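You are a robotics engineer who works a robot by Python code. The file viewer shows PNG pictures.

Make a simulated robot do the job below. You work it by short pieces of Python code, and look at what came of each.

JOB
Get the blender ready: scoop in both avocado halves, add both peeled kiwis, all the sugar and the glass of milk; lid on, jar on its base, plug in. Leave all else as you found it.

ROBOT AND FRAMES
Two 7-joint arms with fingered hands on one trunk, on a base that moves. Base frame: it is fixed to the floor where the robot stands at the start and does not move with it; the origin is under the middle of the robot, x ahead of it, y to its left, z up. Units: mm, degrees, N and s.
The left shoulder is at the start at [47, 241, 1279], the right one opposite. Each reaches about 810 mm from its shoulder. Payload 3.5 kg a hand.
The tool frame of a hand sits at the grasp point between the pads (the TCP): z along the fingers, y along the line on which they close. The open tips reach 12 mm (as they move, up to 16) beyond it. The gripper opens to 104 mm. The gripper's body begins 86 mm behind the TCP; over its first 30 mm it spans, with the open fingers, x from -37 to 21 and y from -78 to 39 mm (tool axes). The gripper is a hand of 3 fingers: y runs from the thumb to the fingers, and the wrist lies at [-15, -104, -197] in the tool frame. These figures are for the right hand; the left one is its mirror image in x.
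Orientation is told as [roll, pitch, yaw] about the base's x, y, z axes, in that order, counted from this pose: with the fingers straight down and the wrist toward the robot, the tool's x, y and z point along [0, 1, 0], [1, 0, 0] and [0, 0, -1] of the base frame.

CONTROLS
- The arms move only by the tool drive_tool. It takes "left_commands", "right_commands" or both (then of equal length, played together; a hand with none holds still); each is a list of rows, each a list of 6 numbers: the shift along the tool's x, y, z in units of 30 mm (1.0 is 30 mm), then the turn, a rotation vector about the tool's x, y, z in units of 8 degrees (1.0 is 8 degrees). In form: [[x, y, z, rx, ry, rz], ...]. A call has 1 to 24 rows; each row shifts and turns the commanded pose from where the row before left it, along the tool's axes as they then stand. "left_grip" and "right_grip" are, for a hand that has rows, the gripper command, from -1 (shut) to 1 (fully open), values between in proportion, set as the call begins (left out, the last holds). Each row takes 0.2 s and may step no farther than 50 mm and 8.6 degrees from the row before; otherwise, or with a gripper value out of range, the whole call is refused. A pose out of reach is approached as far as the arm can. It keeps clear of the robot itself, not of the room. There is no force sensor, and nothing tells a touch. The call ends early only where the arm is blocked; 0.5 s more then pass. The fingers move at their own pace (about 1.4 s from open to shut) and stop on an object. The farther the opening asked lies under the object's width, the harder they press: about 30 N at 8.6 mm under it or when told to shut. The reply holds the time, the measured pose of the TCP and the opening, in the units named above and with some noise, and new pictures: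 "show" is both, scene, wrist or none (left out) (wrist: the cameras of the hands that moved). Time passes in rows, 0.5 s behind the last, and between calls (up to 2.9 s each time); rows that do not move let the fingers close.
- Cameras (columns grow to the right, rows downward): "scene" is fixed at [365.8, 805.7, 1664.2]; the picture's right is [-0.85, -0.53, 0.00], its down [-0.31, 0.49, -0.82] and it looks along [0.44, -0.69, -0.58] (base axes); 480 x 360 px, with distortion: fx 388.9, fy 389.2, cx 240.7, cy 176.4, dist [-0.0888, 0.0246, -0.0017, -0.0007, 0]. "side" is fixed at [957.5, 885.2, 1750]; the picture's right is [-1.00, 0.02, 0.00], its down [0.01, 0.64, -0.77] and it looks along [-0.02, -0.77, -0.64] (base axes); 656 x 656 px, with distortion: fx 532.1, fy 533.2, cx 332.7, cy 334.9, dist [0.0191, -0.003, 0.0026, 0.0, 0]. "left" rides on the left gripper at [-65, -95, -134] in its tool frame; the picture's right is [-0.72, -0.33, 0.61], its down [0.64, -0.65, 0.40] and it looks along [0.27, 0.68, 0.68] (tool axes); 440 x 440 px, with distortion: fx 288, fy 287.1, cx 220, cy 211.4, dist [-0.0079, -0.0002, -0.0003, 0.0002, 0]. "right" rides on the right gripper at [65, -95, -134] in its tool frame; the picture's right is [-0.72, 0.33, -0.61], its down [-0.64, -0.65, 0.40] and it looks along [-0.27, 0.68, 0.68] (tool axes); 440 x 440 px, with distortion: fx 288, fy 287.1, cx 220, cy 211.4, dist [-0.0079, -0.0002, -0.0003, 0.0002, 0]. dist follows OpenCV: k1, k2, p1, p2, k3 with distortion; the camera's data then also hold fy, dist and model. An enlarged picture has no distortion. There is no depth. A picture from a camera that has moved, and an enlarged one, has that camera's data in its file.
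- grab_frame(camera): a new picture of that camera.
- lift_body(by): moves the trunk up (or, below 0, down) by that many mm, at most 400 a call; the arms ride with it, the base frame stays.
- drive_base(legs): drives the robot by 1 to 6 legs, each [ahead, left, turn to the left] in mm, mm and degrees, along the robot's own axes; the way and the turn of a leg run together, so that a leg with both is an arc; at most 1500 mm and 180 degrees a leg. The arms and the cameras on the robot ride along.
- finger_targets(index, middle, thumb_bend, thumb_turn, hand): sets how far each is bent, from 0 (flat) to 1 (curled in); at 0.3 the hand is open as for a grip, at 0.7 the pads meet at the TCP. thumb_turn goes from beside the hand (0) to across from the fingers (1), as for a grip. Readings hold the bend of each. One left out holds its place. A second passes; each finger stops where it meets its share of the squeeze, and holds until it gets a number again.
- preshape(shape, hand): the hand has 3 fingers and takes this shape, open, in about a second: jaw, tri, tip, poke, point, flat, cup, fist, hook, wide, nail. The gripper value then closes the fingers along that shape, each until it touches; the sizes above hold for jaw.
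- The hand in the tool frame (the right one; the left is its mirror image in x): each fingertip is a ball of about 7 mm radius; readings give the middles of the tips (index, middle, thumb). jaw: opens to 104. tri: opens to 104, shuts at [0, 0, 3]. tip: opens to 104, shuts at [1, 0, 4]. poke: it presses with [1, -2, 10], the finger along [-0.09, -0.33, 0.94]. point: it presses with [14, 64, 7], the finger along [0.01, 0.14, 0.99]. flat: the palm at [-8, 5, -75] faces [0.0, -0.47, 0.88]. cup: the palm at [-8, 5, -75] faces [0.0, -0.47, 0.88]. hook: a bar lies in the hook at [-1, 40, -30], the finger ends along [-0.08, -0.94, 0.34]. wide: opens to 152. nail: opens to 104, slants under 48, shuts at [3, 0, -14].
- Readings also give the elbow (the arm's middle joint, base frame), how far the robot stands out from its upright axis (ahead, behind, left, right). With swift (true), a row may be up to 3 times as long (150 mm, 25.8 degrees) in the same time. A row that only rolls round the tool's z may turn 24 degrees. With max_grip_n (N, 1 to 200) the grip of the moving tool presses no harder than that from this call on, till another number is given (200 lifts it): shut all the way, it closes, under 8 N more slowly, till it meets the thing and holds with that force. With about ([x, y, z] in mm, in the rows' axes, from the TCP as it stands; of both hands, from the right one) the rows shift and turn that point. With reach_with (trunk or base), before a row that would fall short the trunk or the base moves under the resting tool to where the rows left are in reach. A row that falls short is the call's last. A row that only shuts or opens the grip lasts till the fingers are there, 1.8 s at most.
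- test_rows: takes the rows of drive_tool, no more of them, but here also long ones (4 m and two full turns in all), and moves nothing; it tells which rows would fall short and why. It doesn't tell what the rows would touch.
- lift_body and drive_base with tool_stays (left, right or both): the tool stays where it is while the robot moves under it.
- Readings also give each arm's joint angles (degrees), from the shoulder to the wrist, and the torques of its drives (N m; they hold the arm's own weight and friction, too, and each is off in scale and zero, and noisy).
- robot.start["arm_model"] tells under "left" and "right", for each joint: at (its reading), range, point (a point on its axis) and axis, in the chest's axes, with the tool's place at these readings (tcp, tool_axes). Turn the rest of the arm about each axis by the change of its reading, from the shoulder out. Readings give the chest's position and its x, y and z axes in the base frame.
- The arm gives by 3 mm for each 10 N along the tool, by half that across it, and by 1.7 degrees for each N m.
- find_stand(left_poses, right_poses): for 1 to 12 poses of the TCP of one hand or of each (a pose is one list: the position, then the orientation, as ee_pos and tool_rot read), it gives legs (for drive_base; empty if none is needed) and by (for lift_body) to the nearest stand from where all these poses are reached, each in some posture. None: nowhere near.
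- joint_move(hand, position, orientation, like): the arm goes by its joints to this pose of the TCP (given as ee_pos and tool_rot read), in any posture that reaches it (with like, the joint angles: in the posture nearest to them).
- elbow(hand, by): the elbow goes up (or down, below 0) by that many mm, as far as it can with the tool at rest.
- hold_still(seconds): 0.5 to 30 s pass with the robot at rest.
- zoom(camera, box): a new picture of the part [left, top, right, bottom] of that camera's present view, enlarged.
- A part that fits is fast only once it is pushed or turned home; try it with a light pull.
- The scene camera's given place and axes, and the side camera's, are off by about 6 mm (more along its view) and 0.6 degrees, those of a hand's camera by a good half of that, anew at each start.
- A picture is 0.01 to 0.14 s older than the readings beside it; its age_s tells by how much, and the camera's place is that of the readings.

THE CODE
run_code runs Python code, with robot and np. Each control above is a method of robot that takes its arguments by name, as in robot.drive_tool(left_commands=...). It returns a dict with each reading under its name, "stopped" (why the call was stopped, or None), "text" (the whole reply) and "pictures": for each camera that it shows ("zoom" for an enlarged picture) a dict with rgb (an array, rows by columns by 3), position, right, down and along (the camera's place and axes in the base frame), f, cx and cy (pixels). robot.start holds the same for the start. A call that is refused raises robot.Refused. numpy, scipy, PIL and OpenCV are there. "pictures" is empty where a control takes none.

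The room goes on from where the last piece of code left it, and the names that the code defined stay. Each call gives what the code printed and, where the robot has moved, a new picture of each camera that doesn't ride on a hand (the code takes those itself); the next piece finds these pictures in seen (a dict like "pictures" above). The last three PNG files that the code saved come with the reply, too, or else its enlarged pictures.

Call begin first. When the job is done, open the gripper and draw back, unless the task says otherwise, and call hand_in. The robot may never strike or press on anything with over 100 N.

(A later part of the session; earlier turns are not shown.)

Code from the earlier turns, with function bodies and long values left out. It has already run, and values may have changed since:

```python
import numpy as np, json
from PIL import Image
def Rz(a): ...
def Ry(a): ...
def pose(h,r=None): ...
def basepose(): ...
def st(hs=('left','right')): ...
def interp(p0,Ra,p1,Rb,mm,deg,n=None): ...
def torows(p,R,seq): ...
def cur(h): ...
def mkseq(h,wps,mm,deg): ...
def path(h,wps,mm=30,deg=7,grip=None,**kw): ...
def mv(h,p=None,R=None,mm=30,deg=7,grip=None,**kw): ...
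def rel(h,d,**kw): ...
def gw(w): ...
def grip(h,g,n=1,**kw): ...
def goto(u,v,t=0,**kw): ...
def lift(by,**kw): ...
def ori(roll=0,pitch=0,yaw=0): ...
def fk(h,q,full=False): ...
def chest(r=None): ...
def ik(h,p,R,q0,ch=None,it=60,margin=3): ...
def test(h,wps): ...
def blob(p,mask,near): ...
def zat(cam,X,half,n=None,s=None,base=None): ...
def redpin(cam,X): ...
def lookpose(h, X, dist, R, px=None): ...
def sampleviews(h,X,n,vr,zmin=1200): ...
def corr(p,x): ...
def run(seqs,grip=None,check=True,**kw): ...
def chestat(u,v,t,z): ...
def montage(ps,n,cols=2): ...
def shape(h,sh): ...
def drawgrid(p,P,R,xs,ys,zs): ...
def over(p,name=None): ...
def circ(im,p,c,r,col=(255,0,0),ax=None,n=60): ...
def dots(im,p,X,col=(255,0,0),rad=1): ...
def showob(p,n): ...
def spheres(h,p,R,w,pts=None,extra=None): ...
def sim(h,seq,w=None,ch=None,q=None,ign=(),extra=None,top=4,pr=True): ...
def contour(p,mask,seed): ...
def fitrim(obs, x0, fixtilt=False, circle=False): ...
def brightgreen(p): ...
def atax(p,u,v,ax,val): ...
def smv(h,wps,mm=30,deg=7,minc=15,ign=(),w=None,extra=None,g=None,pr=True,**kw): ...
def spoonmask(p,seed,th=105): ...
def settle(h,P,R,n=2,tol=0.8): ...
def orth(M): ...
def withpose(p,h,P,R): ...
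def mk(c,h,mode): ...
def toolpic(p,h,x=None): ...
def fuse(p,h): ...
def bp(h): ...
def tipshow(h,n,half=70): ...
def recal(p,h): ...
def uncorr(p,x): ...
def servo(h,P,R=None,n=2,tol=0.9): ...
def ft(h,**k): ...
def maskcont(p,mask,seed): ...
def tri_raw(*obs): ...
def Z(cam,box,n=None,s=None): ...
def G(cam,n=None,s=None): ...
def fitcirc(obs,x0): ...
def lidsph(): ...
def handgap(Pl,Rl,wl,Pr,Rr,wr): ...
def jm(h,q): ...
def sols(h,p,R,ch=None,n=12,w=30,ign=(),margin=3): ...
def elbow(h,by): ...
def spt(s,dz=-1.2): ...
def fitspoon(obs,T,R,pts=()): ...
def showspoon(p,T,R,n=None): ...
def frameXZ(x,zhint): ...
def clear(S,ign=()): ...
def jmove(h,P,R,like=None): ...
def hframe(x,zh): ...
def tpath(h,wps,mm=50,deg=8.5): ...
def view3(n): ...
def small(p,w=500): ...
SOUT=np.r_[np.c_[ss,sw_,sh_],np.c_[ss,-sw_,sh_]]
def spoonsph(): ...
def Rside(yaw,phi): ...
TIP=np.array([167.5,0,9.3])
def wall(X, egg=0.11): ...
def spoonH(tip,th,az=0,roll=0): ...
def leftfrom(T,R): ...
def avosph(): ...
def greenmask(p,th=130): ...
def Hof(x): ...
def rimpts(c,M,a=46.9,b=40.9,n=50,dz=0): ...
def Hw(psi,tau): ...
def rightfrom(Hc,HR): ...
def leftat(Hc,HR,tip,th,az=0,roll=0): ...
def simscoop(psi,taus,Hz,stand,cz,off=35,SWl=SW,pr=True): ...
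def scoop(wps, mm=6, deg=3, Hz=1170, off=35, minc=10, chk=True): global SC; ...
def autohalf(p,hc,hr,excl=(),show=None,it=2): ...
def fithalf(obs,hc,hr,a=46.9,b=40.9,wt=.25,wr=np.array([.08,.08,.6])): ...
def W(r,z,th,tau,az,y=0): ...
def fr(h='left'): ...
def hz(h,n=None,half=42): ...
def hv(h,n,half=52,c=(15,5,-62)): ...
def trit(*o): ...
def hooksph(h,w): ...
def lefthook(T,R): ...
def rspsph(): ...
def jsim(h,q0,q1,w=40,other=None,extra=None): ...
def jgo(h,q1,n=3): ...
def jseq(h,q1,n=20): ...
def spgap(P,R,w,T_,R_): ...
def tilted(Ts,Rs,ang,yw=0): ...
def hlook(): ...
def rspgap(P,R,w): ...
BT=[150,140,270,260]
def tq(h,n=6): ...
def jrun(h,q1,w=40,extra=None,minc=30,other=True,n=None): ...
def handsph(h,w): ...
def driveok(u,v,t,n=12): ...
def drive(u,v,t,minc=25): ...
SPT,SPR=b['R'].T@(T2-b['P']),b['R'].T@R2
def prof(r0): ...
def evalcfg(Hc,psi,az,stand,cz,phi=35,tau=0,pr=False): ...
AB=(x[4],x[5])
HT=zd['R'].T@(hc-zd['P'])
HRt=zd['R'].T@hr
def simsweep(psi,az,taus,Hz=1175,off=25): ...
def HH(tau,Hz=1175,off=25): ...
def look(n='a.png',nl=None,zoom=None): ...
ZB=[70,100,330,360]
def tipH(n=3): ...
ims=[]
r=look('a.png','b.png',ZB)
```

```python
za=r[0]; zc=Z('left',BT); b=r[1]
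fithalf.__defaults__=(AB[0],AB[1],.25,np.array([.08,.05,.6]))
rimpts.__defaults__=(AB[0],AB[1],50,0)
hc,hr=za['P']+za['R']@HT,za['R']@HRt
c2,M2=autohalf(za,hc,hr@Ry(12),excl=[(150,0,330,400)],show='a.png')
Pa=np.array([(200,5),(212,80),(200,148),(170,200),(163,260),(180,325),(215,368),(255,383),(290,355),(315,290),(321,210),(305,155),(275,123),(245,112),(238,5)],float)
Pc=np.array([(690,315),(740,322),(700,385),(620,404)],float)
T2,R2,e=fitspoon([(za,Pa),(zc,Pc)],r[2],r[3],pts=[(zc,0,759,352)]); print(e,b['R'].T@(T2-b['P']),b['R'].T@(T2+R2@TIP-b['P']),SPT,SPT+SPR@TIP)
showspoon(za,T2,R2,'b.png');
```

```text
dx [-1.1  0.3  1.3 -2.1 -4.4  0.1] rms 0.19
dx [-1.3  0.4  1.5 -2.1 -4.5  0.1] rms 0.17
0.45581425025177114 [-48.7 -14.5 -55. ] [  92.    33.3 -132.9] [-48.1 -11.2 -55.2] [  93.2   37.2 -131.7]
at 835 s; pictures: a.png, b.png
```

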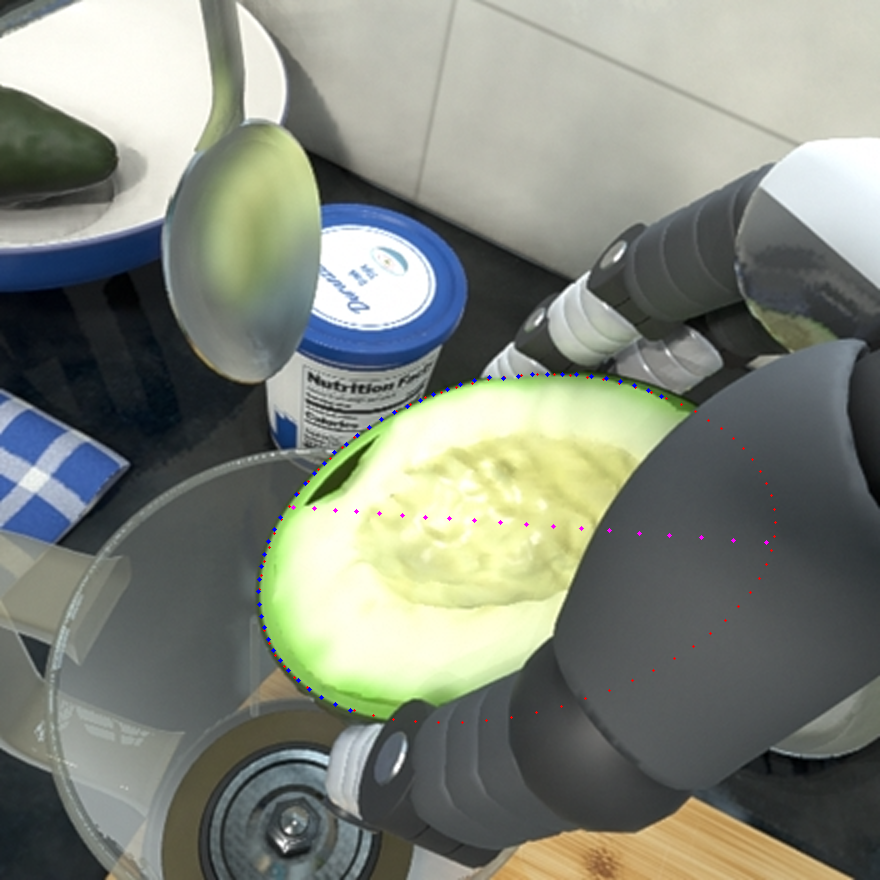

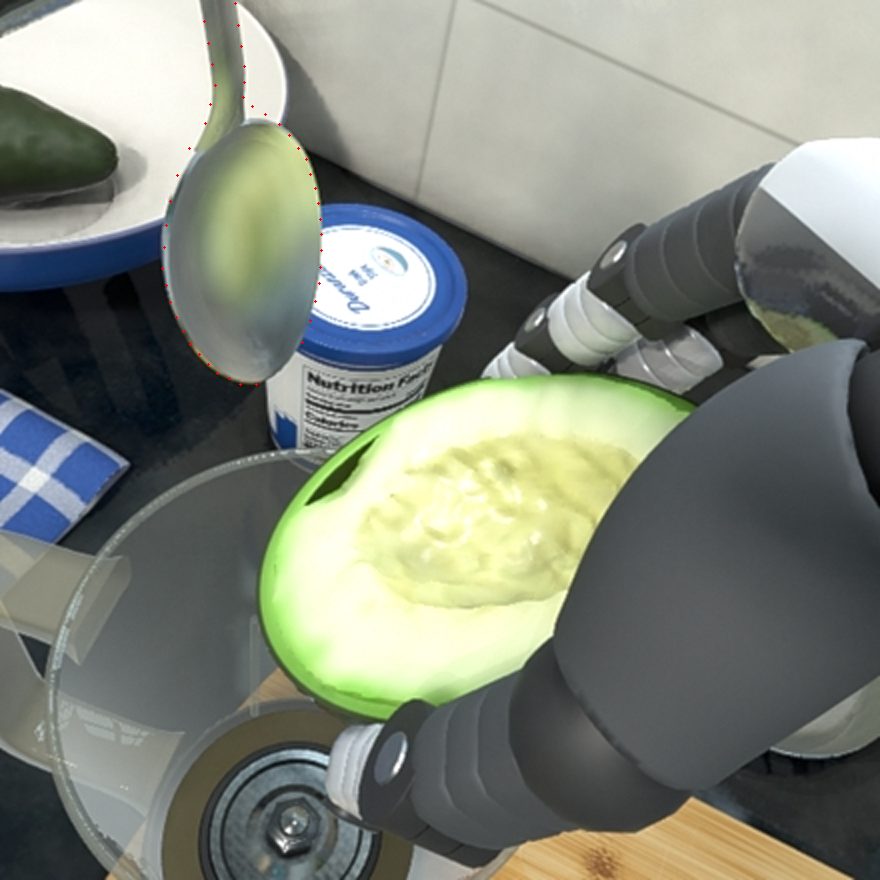

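```python
SPT,SPR=b['R'].T@(T2-b['P']),b['R'].T@R2; HT=za['R'].T@(c2-za['P']); HRt=za['R'].T@M2
def rin(az): # inner radius
    t=np.radians(az); a_=AB[0]-3.3; r=40
    for i in range(5): b_=(AB[1]-3.3)*(1+.11*r*np.cos(t)/a_); r=1/np.hypot(np.cos(t)/a_,np.sin(t)/b_)
    return r
def prof(r0): return [(r0,8,-20),(r0,-4,-20),(r0-2.5,-12,-15),(r0*.8,-19,-3),(r0*.58,-25,12),(r0*.28,-28.5,27),(0,-29.5,40),(-r0*.3,-28,52),(-r0*.55,-24,62)]
def simsweep(psi,az,tau,stand=None,cz=None,Hz=1175,off=15):
    Ls=[];Rs=[];sg=[]; ch=chestat(*stand,cz) if stand else None
    HR=Hw(psi,tau); Hc=np.array([299,1172,Hz])-Rz(psi)@[off,0,0]; Pr,Rr=rightfrom(Hc,HR); S=spheres('right',Pr,Rr,70)
    for (r,z,th) in [(35,45,-15)]+prof(rin(az)-1):
        l=leftat(Hc,HR,Rz(az)@[r,0,z],th,az); Ls.append(l); X=l[0]+l[1]@SPT+SOUT@(l[1]@SPR).T
        sg.append(round((np.linalg.norm(S[:,None,:3]-X[None],axis=2)-S[:,3:4]).min()))
    print('==',psi,az,tau,stand,'hands',[round(handgap(*l,0,Pr,Rr,70)[0]) for l in Ls],'spoon',sg)
    sim('left',mkseq('left',Ls[:2],25,6),extra=spoonsph(),top=2,ch=ch); sim('left',mkseq('left',Ls,25,6),extra=spoonsph(),top=2,ch=ch)
    sim('right',mkseq('right',[(Pr,Rr)],25,6),extra=avosph(),top=2,ch=ch)
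print([round(rin(a_),1) for a_ in(0,-30,-55,-65,-75,-90)])
for psi,az,t0 in((125,-55,10),(125,-65,10),(135,-75,10),(140,-65,5)):
    simsweep(psi,az,t0,(-255,1150,0),1360)
```

```text
[np.float64(42.7), np.float64(41.1), np.float64(37.8), np.float64(36.5), np.float64(35.3), np.float64(34.1)]
== 125 -55 10 (-255, 1150, 0) hands [78, 42, 32, 29, 30, 31, 28, 23, 13, 5] spoon [35, 6, -2, -4, -4, -4, -3, -1, 2, 5]
left ikerr 0.1 q [  59.2   26.8  -68.    95.7  -53.3  -17.4 -141.3] elb [  22.8 1502.7 1214.2] [('jar', (86, 5, 49)), ('spout', (102, 5, 49))]
left ikerr 0.2 q [  24.7  -20.     2.1   75.5  -41.7   27.8 -137.3] elb [ -84.3 1288.4 1107.4] [('jhandle', (24, 22, 38)), ('jar', (28, 22, 37))]
right ikerr 0.1 q [ 65.1   9.8 -40.2  53.3  89.5 -71.7   4.5] elb [  58.4  876.7 1240.5] [('jar', (28, 6, 43)), ('spout', (30, 4, 43))]
== 125 -65 10 (-255, 1150, 0) hands [73, 40, 29, 25, 25, 25, 24, 20, 12, 4] spoon [31, 2, -6, -5, -4, -4, -4, -3, 0, 3]
left ikerr 0.1 q [  47.    20.1  -46.9   91.8  -72.3    8.5 -134. ] elb [  -0.5 1474.5 1166.1] [('jar', (87, 6, 49)), ('spout', (101, 6, 49))]
left ikerr 0.1 q [  29.3   -9.7   -7.5   70.2  -31.8   29.9 -133.2] elb [ -59.  1336.1 1107.3] [('jhandle', (8, 23, 38)), ('jar', (29, 23, 37))]
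right ikerr 0.1 q [ 65.1   9.8 -40.2  53.3  89.5 -71.7   4.5] elb [  58.4  876.7 1240.5] [('jar', (28, 6, 43)), ('spout', (30, 4, 43))]
== 135 -75 10 (-255, 1150, 0) hands [68, 38, 28, 22, 21, 20, 18, 16, 10, 3] spoon [28, -2, -6, -4, -4, -5, -5, -4, -2, 0]
left ikerr 0.1 q [  47.    20.   -46.9   91.9  -72.9    8.8 -135.1] elb [  -0.6 1473.9 1165.8] [('jar', (88, 7, 49)), ('spout', (103, 7, 49))]
left ikerr 0.1 q [  30.    -9.1   -7.5   69.4  -31.6   31.1 -134.3] elb [ -55.8 1338.9 1108.7] [('jhandle', (6, 24, 38)), ('jar', (30, 24, 37))]
right ikerr 0.1 q [ 75.3   0.7 -39.4  25.8  94.2 -81.  -15.8] elb [  76.5  924.3 1291.4] [('jar', (28, 8, 43)), ('spout', (31, 8, 43))]
== 140 -65 5 (-255, 1150, 0) hands [73, 40, 29, 25, 25, 25, 24, 20, 12, 4] spoon [31, 2, -6, -5, -4, -4, -4, -3, 0, 3]
left ikerr 0.2 q [  67.2   26.6  -76.8   96.4  -36.4  -26.9 -153.2] elb [  39.7 1500.5 1244.7] [('jar', (89, 6, 49)), ('spout', (105, 6, 49))]
left ikerr 0.2 q [  23.3  -20.    -0.    79.9  -41.7   20.4 -142.6] elb [ -91.  1287.4 1104.4] [('jhandle', (37, 23, 38)), ('jar', (38, 23, 37))]
right ikerr 24.6 q [ 74.3   0.5 -38.6  25.   97.3 -85.9 -17.5] elb [  75.3  924.6 1286.6] [('jar', (28, 9, 43)), ('spout', (31, 7, 43))]
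at 835 s; pictures: none, as the robot has not moved
```

```python
p,R=cur('left'); smv('left',[(p+[10,25,35],R)],extra=spoonsph())
goto(-257,1150,0,tool_stays='both'); lift(-18,tool_stays='both')
PSI=120; AZ=-58
def HH(tau,Hz=1185,off=15): return np.array([299,1172,Hz])-Rz(PSI)@[off,0,0],Hw(PSI,tau)
scoop.__defaults__=(6,3,1185,15,8,True)
Hc,HR=HH(10); OFFL=np.zeros(3)
smv('left',[leftat(Hc,HR,Rz(AZ)@[40,0,75],-12,AZ)],extra=spoonsph(),mm=15,deg=5)
Pr,Rr=rightfrom(Hc,HR); sq=mkseq('right',[(Pr,Rr)],10,4); print(min(handgap(*cur('left'),0,p_,r_,70)[0] for p_,r_ in sq))
smv('right',[(Pr,Rr)],extra=avosph(),mm=10,deg=4)
SC=np.r_[Rz(AZ)@[40,0,75],-12,10,AZ,0]
scoop([W(35,15,-20,10,AZ)],mm=10)
t_,hr=tipH(5); OFFL=OFFL+hr@(SC[:3]-t_); print(t_,OFFL)
scoop([W(35,8,-20,10,AZ)],mm=4)
ZB=[100,90,340,330]
r=look('a.png',None,ZB); st()
```

```text
left ikerr 0.0 q [  49.1   31.9  -51.2   96.3  -58.2  -21.5 -118.8] elb [ -19.9 1498.6 1210.1] [('jar', (102, 0, 49)), ('jhandle', (114, 0, 49)), ('spout', (124, 0, 49)), ('rack0', (169, 0, 58))]
left ikerr 0.0 q [  65.    29.3  -61.6   95.3  -52.3   -5.4 -127.6] elb [  24.9 1522.6 1246.2] [('jar', (127, 0, 49)), ('jhandle', (136, 0, 49)), ('spout', (151, 0, 49)), ('rack0', (154, 0, 58))]
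68.6
right ikerr 0.0 q [ 63.5  12.7 -40.4  59.6  87.1 -68.7  11.8] elb [  47.3  868.1 1235.9] [('jar', (33, 0, 43)), ('spout', (34, 0, 43)), ('jhandle', (82, 5, 41)), ('glassA', (123, 4, 52))]
gap 47.0 ('jar', (103, 6, 49)) ('jar', (38, 6, 43)) w 68.7 45.6
[ 18.3 -28.5  13.7] [0.8 1.  1.2]
gap 42.1 ('jar', (98, 1, 49)) ('jar', (38, 1, 43)) w 68.7 45.4
tip in H [ 19.9 -30.1   7.8] tq [3.03, -0.09, -0.41, -0.18] [3.12, 0.69, 0.61, 0.06] w 68.7 [-46.3, 33.5, -37.6]
t 845.6 base [-257.3 1157.3    0. ] chest [-245.8 1156.  1360.4] trunk [-455.0, 300.0]
left [ 294.9 1103.7 1326.4] rpy [-111.7    4.5   -2.8] w 45.4 fingers q [  54.7   23.1  -57.4   91.2  -64.7   -0.8 -133.3] elb [   9.5 1491.2 1199.8]
right [ 301.8 1163.3 1175.6] rpy [49.8  1.9 31.5] w 68.7 jaw q [ 63.1  12.4 -39.4  59.8  86.3 -69.3  11.9] elb [  47.4  868.3 1236. ]
at 846 s; pictures: scene, side, a.png
```

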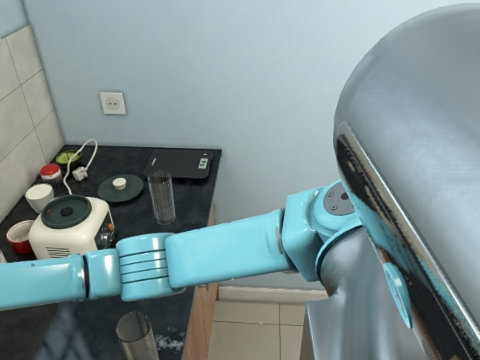

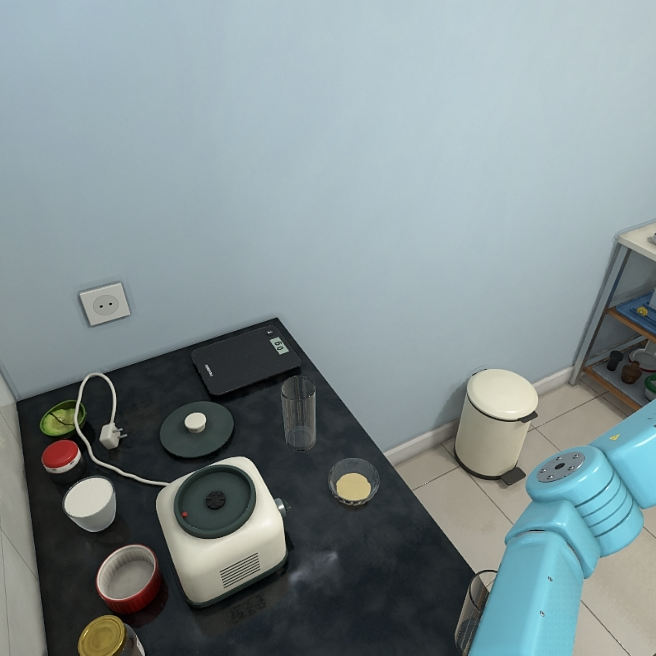

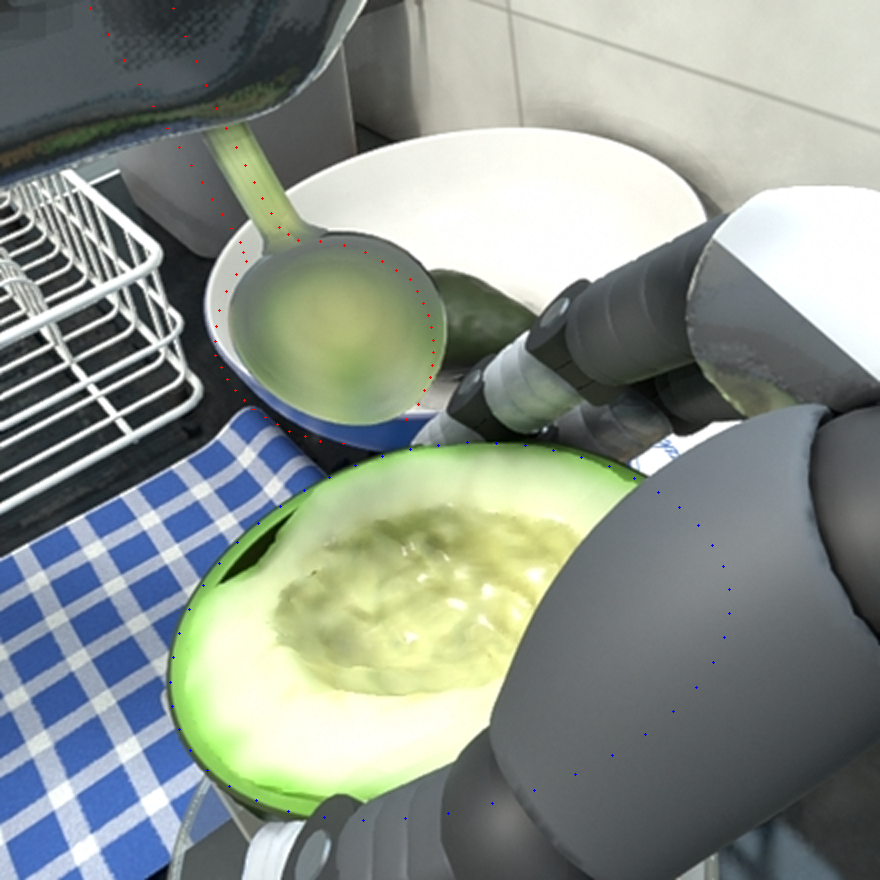

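```python
def inframe(p,P,R):
    q=dict(p); q['position']=R.T@(p['position']-P)
    for k in('right','down','along'): q[k]=R.T@p[k]
    return q
print([k for k in za.keys()])
O1=(inframe(za,b['P'],b['R']),Pa); OL=(inframe(zc,zc['P'],zc['R']),Pc)
za2,b2=r[0],r[1]
Pa2=np.array([(208,138),(245,205),(262,255),(238,285),(230,320),(250,370),(295,408),(350,425),(405,413),(438,370),(445,315),(425,268),(380,240),(335,232),(295,210),(248,125)],float)
O2=(inframe(za2,b2['P'],b2['R']),Pa2)
T2,R2,e=fitspoon([O1,O2,OL],SPT,SPR,pts=[(OL[0],0,759,352)]); print(e,T2,T2+R2@TIP,SPT+SPR@TIP)
showspoon(O1[0],T2,R2,'b.png'); showspoon(O2[0],T2,R2,'a.png');
```

```text
['position', 'right', 'down', 'along', 'f', 'cx', 'cy', 'age_s', 'rgb', 'C', 's', 'R', 'P', 'h']
0.7599046837848236 [-48.1 -13.3 -54. ] [  90.5   36.9 -134. ] [  92.    33.3 -132.9]
at 846 s; pictures: b.png, a.png
```

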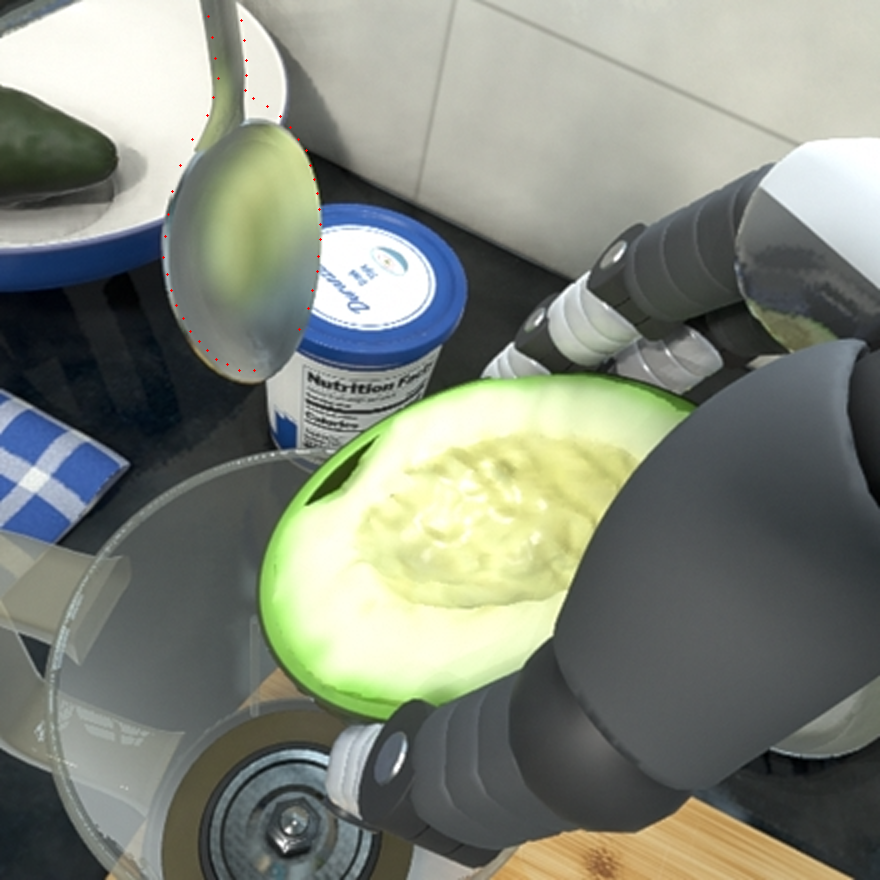

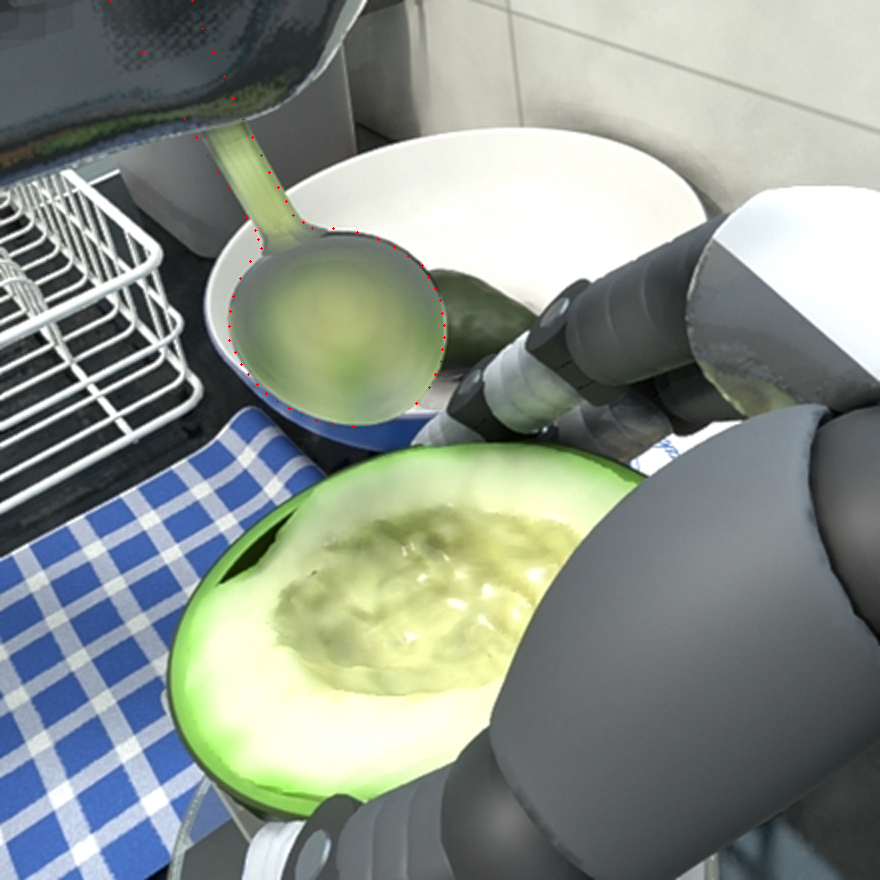

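```python
SPT,SPR=T2,R2; OFFL=OFFL*0.5
scoop([W(35,6,-20,10,AZ)],mm=2); 
scoop([W(35,-1,-20,10,AZ)],mm=3)
ZC=[150,150,260,260]
r=look('a.png',None,ZC)
scoop([W(35,-6,-20,10,AZ)],mm=2)
r=look('b.png',None,ZC)
```

```text
gap 40.4 ('jar', (95, 0, 49)) ('jar', (38, 0, 43)) w 68.7 45.4
gap 34.6 ('jar', (88, 2, 49)) ('jar', (38, 2, 43)) w 68.8 45.4
tip in H [ 18.6 -30.1  -0.9] tq [3.04, 0.01, -0.41, -0.11] [2.85, 0.88, 0.69, 0.11] w 68.8 [-46.5, 34.1, -38.4]
gap 30.6 ('jar', (83, 2, 49)) ('jar', (38, 2, 43)) w 68.8 45.4
tip in H [ 18.7 -30.   -4.5] tq [3.28, 0.08, -0.14, 0.03] [3.6, 1.07, 1.06, 0.07] w 68.8 [-47.6, 33.7, -37.8]
at 848 s; pictures: scene, side, a.png, b.png
```

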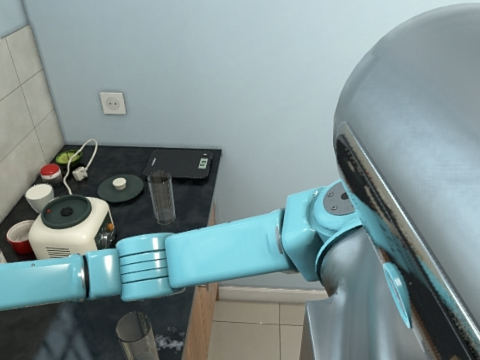

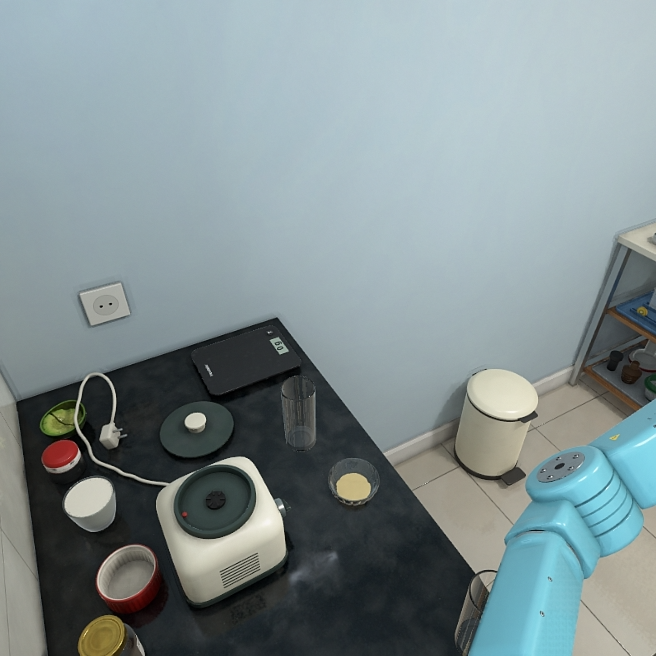

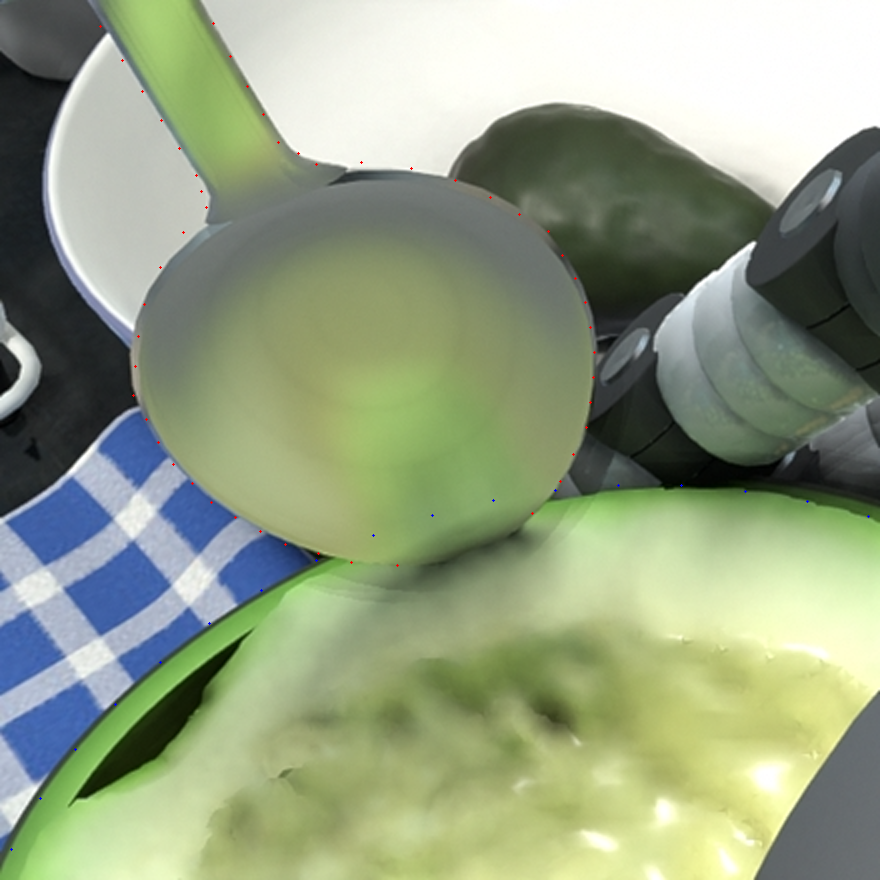

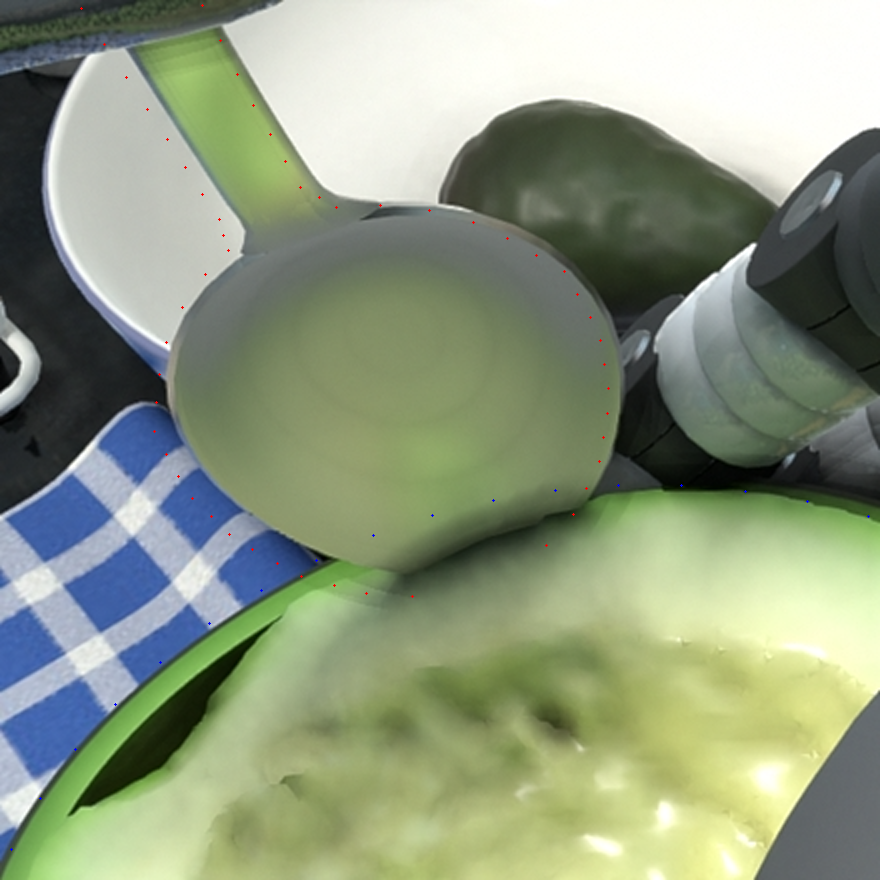

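```python
def steps(ws,box=None,mm=2,deg=2,n='a.png',sz=660):
    ims=[]
    for w_ in ws:
        scoop([w_],mm=mm,deg=deg); r=look('t.png',None,box or ZB); ims.append(small(np.asarray(Image.open('t.png')),sz))
    import os; os.remove('t.png')
    Image.fromarray(np.hstack(ims)).save(n); return r
r=steps([W(34,-12,-18,10,AZ),W(32,-17,-14,10,AZ),W(29,-22,-8,10,AZ)],[110,130,320,340])
```

```text
gap 27.2 ('jar', (78, 3, 49)) ('jar', (38, 3, 43)) w 68.7 45.4
tip in H [ 18.9 -30.   -9.8] tq [3.2, 0.25, -0.25, 0.15] [3.55, 1.28, 1.06, 0.12] w 68.7 [-45.6, 34.0, -38.2]
  dev left [ 0.5 -3.3  1.5] 1.0
gap 25.3 ('jar', (73, 2, 49)) ('jar', (38, 2, 43)) w 68.7 45.4
tip in H [ 16.8 -29.5 -12.4] tq [2.52, 0.29, 0.03, 0.08] [4.92, 1.7, 1.2, 0.07] w 68.7 [-45.6, 34.0, -38.2]
gap 24.0 ('jar', (68, 2, 49)) ('jar', (38, 2, 43)) w 68.8 45.4
tip in H [ 17.2 -26.9 -17.3] tq [2.81, 0.28, -0.09, 0.23] [5.11, 1.98, 1.36, 0.09] w 68.8 [-47.5, 33.0, -38.1]
at 851 s; pictures: scene, side, a.png
```

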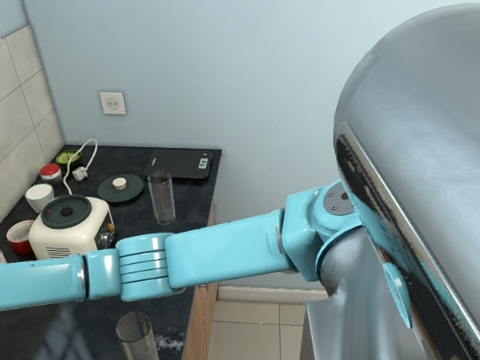

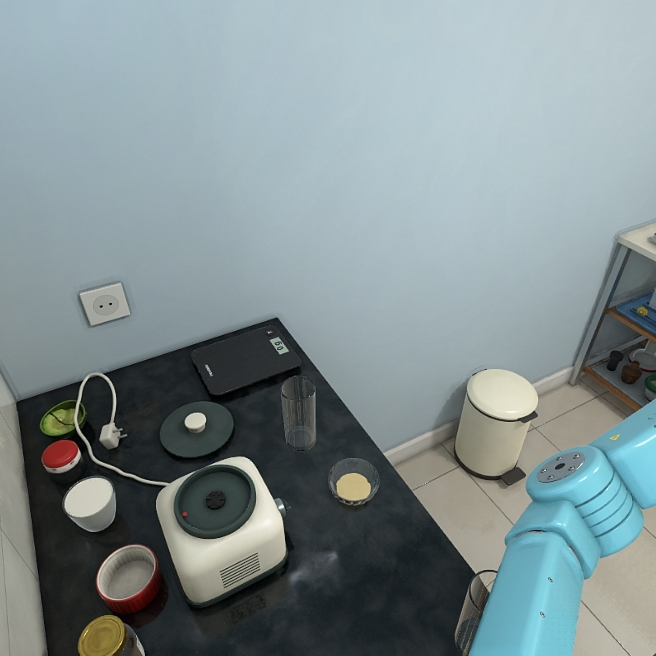

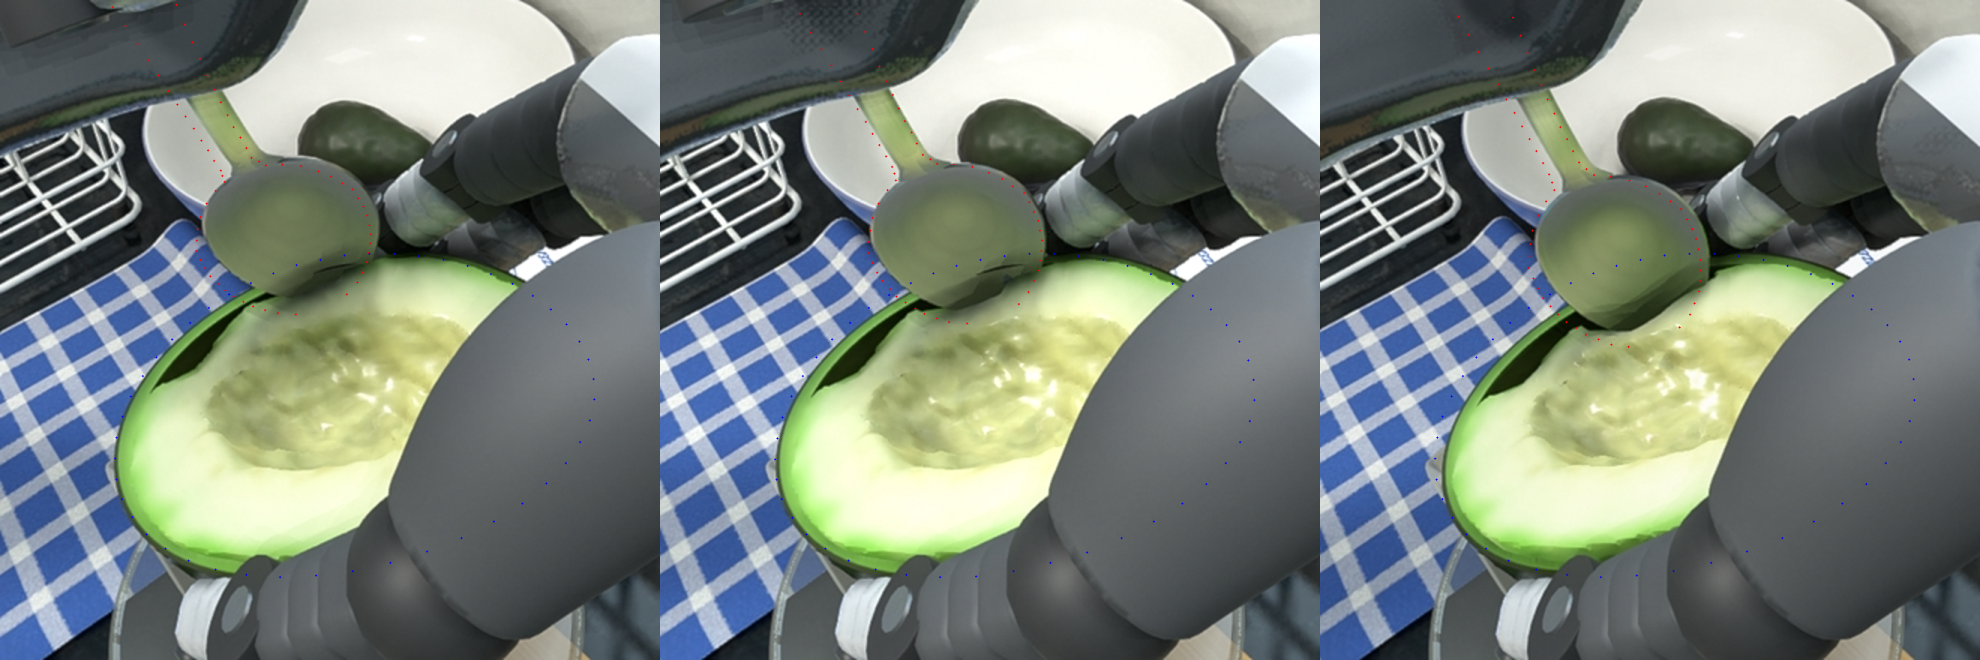

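```python
import inspect, linecache
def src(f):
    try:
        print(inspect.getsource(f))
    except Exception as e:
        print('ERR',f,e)
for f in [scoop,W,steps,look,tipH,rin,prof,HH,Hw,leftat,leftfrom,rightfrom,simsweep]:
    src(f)
print(SC, PSI, AZ, OFFL)
```

```text
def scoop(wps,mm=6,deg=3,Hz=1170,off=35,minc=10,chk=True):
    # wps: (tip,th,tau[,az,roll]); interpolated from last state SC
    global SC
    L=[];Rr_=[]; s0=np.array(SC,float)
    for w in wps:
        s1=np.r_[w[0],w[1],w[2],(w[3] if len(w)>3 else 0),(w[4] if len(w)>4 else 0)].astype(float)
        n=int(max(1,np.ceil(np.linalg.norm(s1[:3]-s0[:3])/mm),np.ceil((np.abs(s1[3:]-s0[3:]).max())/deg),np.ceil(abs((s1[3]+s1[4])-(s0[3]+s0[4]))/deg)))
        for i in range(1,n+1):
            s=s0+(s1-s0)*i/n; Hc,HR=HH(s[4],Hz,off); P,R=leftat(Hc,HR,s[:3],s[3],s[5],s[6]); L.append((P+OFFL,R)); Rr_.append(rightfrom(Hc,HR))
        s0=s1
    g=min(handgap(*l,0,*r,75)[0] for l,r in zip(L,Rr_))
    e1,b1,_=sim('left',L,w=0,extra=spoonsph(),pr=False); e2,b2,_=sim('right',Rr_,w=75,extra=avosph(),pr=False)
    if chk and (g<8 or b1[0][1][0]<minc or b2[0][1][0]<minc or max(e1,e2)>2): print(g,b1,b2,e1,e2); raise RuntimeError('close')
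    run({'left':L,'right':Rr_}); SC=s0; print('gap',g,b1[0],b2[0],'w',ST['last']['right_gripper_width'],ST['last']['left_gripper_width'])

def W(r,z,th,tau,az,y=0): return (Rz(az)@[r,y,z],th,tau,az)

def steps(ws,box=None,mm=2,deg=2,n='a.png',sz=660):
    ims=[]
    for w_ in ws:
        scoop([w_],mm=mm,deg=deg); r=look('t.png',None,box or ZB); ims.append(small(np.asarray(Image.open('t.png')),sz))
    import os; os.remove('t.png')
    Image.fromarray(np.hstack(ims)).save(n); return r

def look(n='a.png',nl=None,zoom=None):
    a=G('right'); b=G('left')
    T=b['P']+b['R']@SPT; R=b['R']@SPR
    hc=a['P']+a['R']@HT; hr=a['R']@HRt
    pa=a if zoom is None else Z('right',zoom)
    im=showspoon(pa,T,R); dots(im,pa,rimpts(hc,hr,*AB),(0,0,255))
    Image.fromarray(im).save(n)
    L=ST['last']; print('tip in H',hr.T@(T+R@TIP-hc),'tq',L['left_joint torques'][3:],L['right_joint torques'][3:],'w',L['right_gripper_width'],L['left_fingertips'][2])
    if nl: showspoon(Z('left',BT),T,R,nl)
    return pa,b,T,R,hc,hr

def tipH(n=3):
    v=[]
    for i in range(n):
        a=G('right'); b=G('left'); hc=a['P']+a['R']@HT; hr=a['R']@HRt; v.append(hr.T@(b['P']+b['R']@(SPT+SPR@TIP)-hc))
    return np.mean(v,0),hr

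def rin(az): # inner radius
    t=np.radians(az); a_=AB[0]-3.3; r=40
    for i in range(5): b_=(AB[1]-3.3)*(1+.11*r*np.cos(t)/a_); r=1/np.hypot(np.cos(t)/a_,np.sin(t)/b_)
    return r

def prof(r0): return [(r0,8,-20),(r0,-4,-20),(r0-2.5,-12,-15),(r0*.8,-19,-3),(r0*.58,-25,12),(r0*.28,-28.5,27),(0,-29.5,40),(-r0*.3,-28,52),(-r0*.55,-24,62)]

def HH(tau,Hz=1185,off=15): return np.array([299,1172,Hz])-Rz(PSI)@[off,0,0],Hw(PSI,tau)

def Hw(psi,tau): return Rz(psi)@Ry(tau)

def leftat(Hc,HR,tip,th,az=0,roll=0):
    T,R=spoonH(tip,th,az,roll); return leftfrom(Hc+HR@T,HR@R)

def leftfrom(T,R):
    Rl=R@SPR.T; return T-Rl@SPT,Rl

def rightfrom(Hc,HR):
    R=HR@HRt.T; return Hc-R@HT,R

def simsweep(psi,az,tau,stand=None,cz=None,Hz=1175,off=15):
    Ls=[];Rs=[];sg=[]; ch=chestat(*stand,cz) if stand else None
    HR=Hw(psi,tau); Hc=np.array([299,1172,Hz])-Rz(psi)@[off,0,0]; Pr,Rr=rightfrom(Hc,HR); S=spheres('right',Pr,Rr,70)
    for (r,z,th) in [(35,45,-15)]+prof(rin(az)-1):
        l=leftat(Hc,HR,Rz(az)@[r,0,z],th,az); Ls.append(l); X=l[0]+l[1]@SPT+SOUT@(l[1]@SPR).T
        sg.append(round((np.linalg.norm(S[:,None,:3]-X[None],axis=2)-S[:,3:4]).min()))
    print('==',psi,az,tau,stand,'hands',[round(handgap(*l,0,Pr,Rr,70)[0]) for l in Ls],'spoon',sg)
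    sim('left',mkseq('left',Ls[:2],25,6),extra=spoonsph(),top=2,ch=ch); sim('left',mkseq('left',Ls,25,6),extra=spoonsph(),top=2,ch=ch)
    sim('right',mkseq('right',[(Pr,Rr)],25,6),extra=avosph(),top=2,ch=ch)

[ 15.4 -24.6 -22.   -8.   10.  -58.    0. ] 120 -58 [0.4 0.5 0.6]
at 851 s; pictures: none, as the robot has not moved
```

```python
r=look('a.png',None,[110,130,320,340]); a=G('right'); Image.fromarray(a['rgb']).save('b.png'); b=G('left'); Image.fromarray(b['rgb']).save('c.png')
print(a.keys()); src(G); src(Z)
```

```text
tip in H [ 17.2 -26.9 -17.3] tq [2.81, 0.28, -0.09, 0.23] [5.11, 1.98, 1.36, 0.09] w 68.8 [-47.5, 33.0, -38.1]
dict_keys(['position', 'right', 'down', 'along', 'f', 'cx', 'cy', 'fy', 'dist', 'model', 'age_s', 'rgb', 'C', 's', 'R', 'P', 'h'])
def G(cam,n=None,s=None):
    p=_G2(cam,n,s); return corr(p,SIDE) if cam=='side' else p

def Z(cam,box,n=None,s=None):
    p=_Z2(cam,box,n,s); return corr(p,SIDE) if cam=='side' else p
at 851 s; pictures: a.png, b.png, c.png
```

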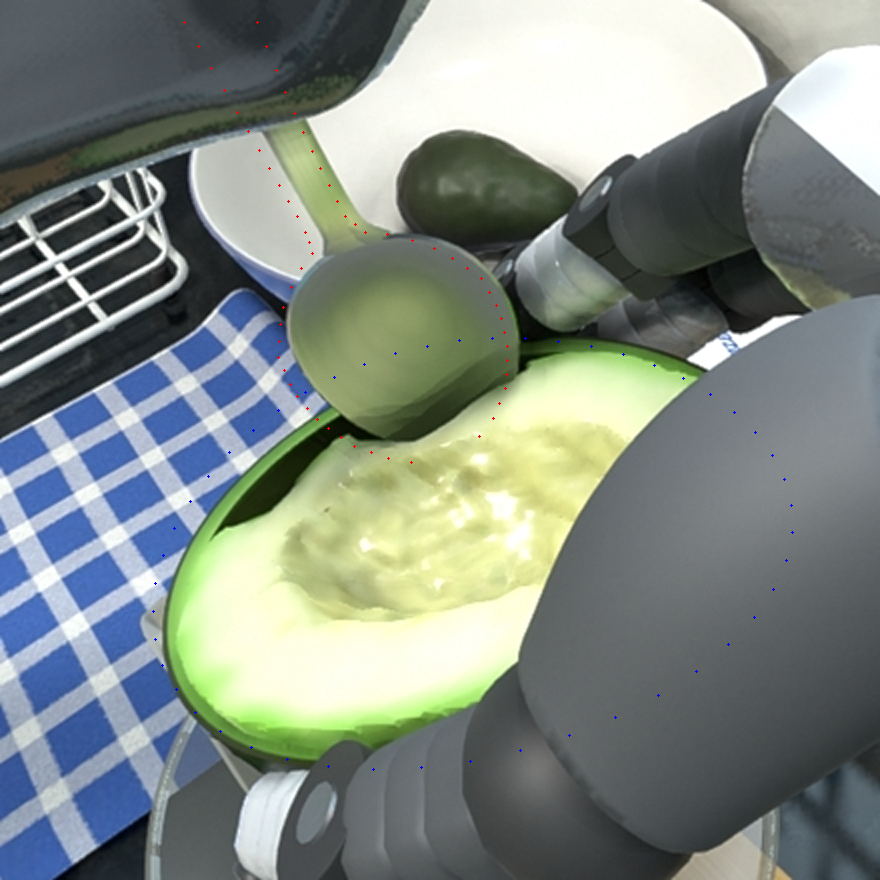

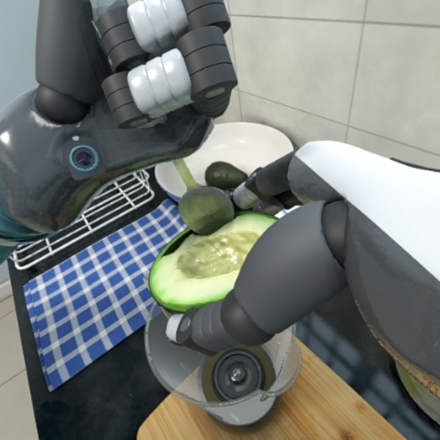

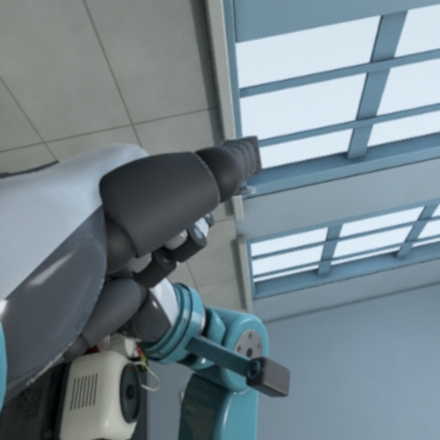

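```python
ZB2=[110,130,320,340]
r=steps([W(25.5,-25,0,10,AZ),W(21,-28,9,10,AZ)],ZB2)
```

```text
gap 24.4 ('jar', (65, 3, 49)) ('jar', (38, 3, 43)) w 68.8 45.4
tip in H [ 16.7 -25.1 -20.9] tq [3.41, 0.3, 0.29, 0.2] [4.68, 1.77, 1.56, 0.12] w 68.8 [-45.6, 34.4, -38.2]
  dev left [-0.7 -1.3  0.8] 1.7
gap 25.5 ('jar', (61, 4, 49)) ('jar', (38, 4, 43)) w 68.8 45.4
tip in H [ 14.3 -21.5 -24.3] tq [2.62, 0.27, 0.27, 0.21] [5.31, 2.21, 1.7, 0.11] w 68.8 [-45.0, 32.9, -37.9]
at 854 s; pictures: scene, side, a.png
```

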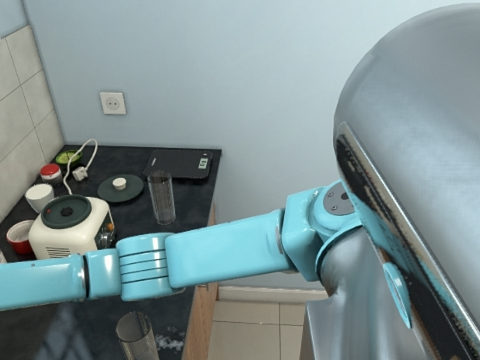

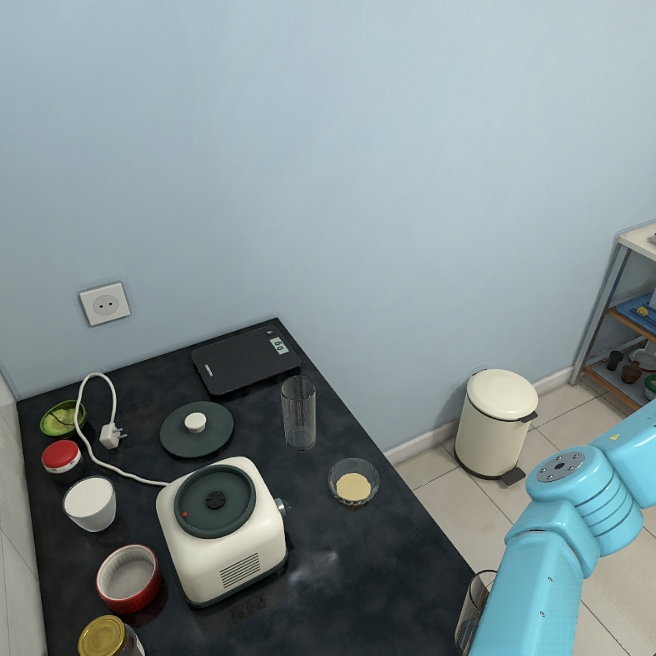

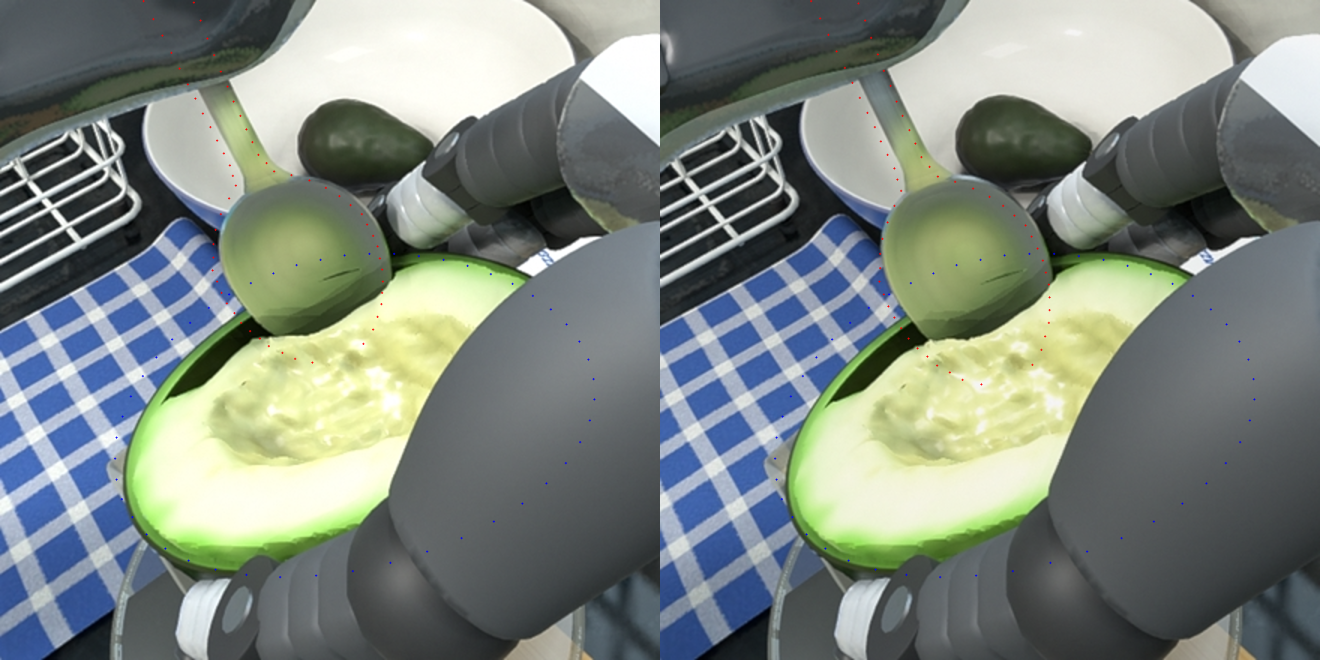

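```python
r=steps([W(15.5,-31,18,10,AZ),W(9,-33,27,10,AZ)],ZB2)
```

```text
dev left [ 0.2 -1.5  0. ] 1.6
gap 24.7 ('jar', (58, 4, 49)) ('jar', (38, 4, 43)) w 68.7 45.3
tip in H [ 12.  -16.9 -28.6] tq [3.49, 0.3, 0.46, 0.18] [4.96, 1.89, 1.64, 0.0] w 68.7 [-46.8, 33.4, -37.7]
  dev left [-0.6 -0.7  0.4] 1.4
  dev right [ 0.5 -2.9 -0.8] 0.5
gap 22.5 ('jhandle', (52, 4, 38)) ('jar', (38, 4, 43)) w 68.7 45.3
tip in H [  9.3 -12.4 -30.6] tq [3.7, 0.2, 0.62, 0.22] [5.44, 2.02, 1.78, 0.14] w 68.7 [-46.3, 34.2, -38.1]
at 857 s; pictures: scene, side, a.png
```

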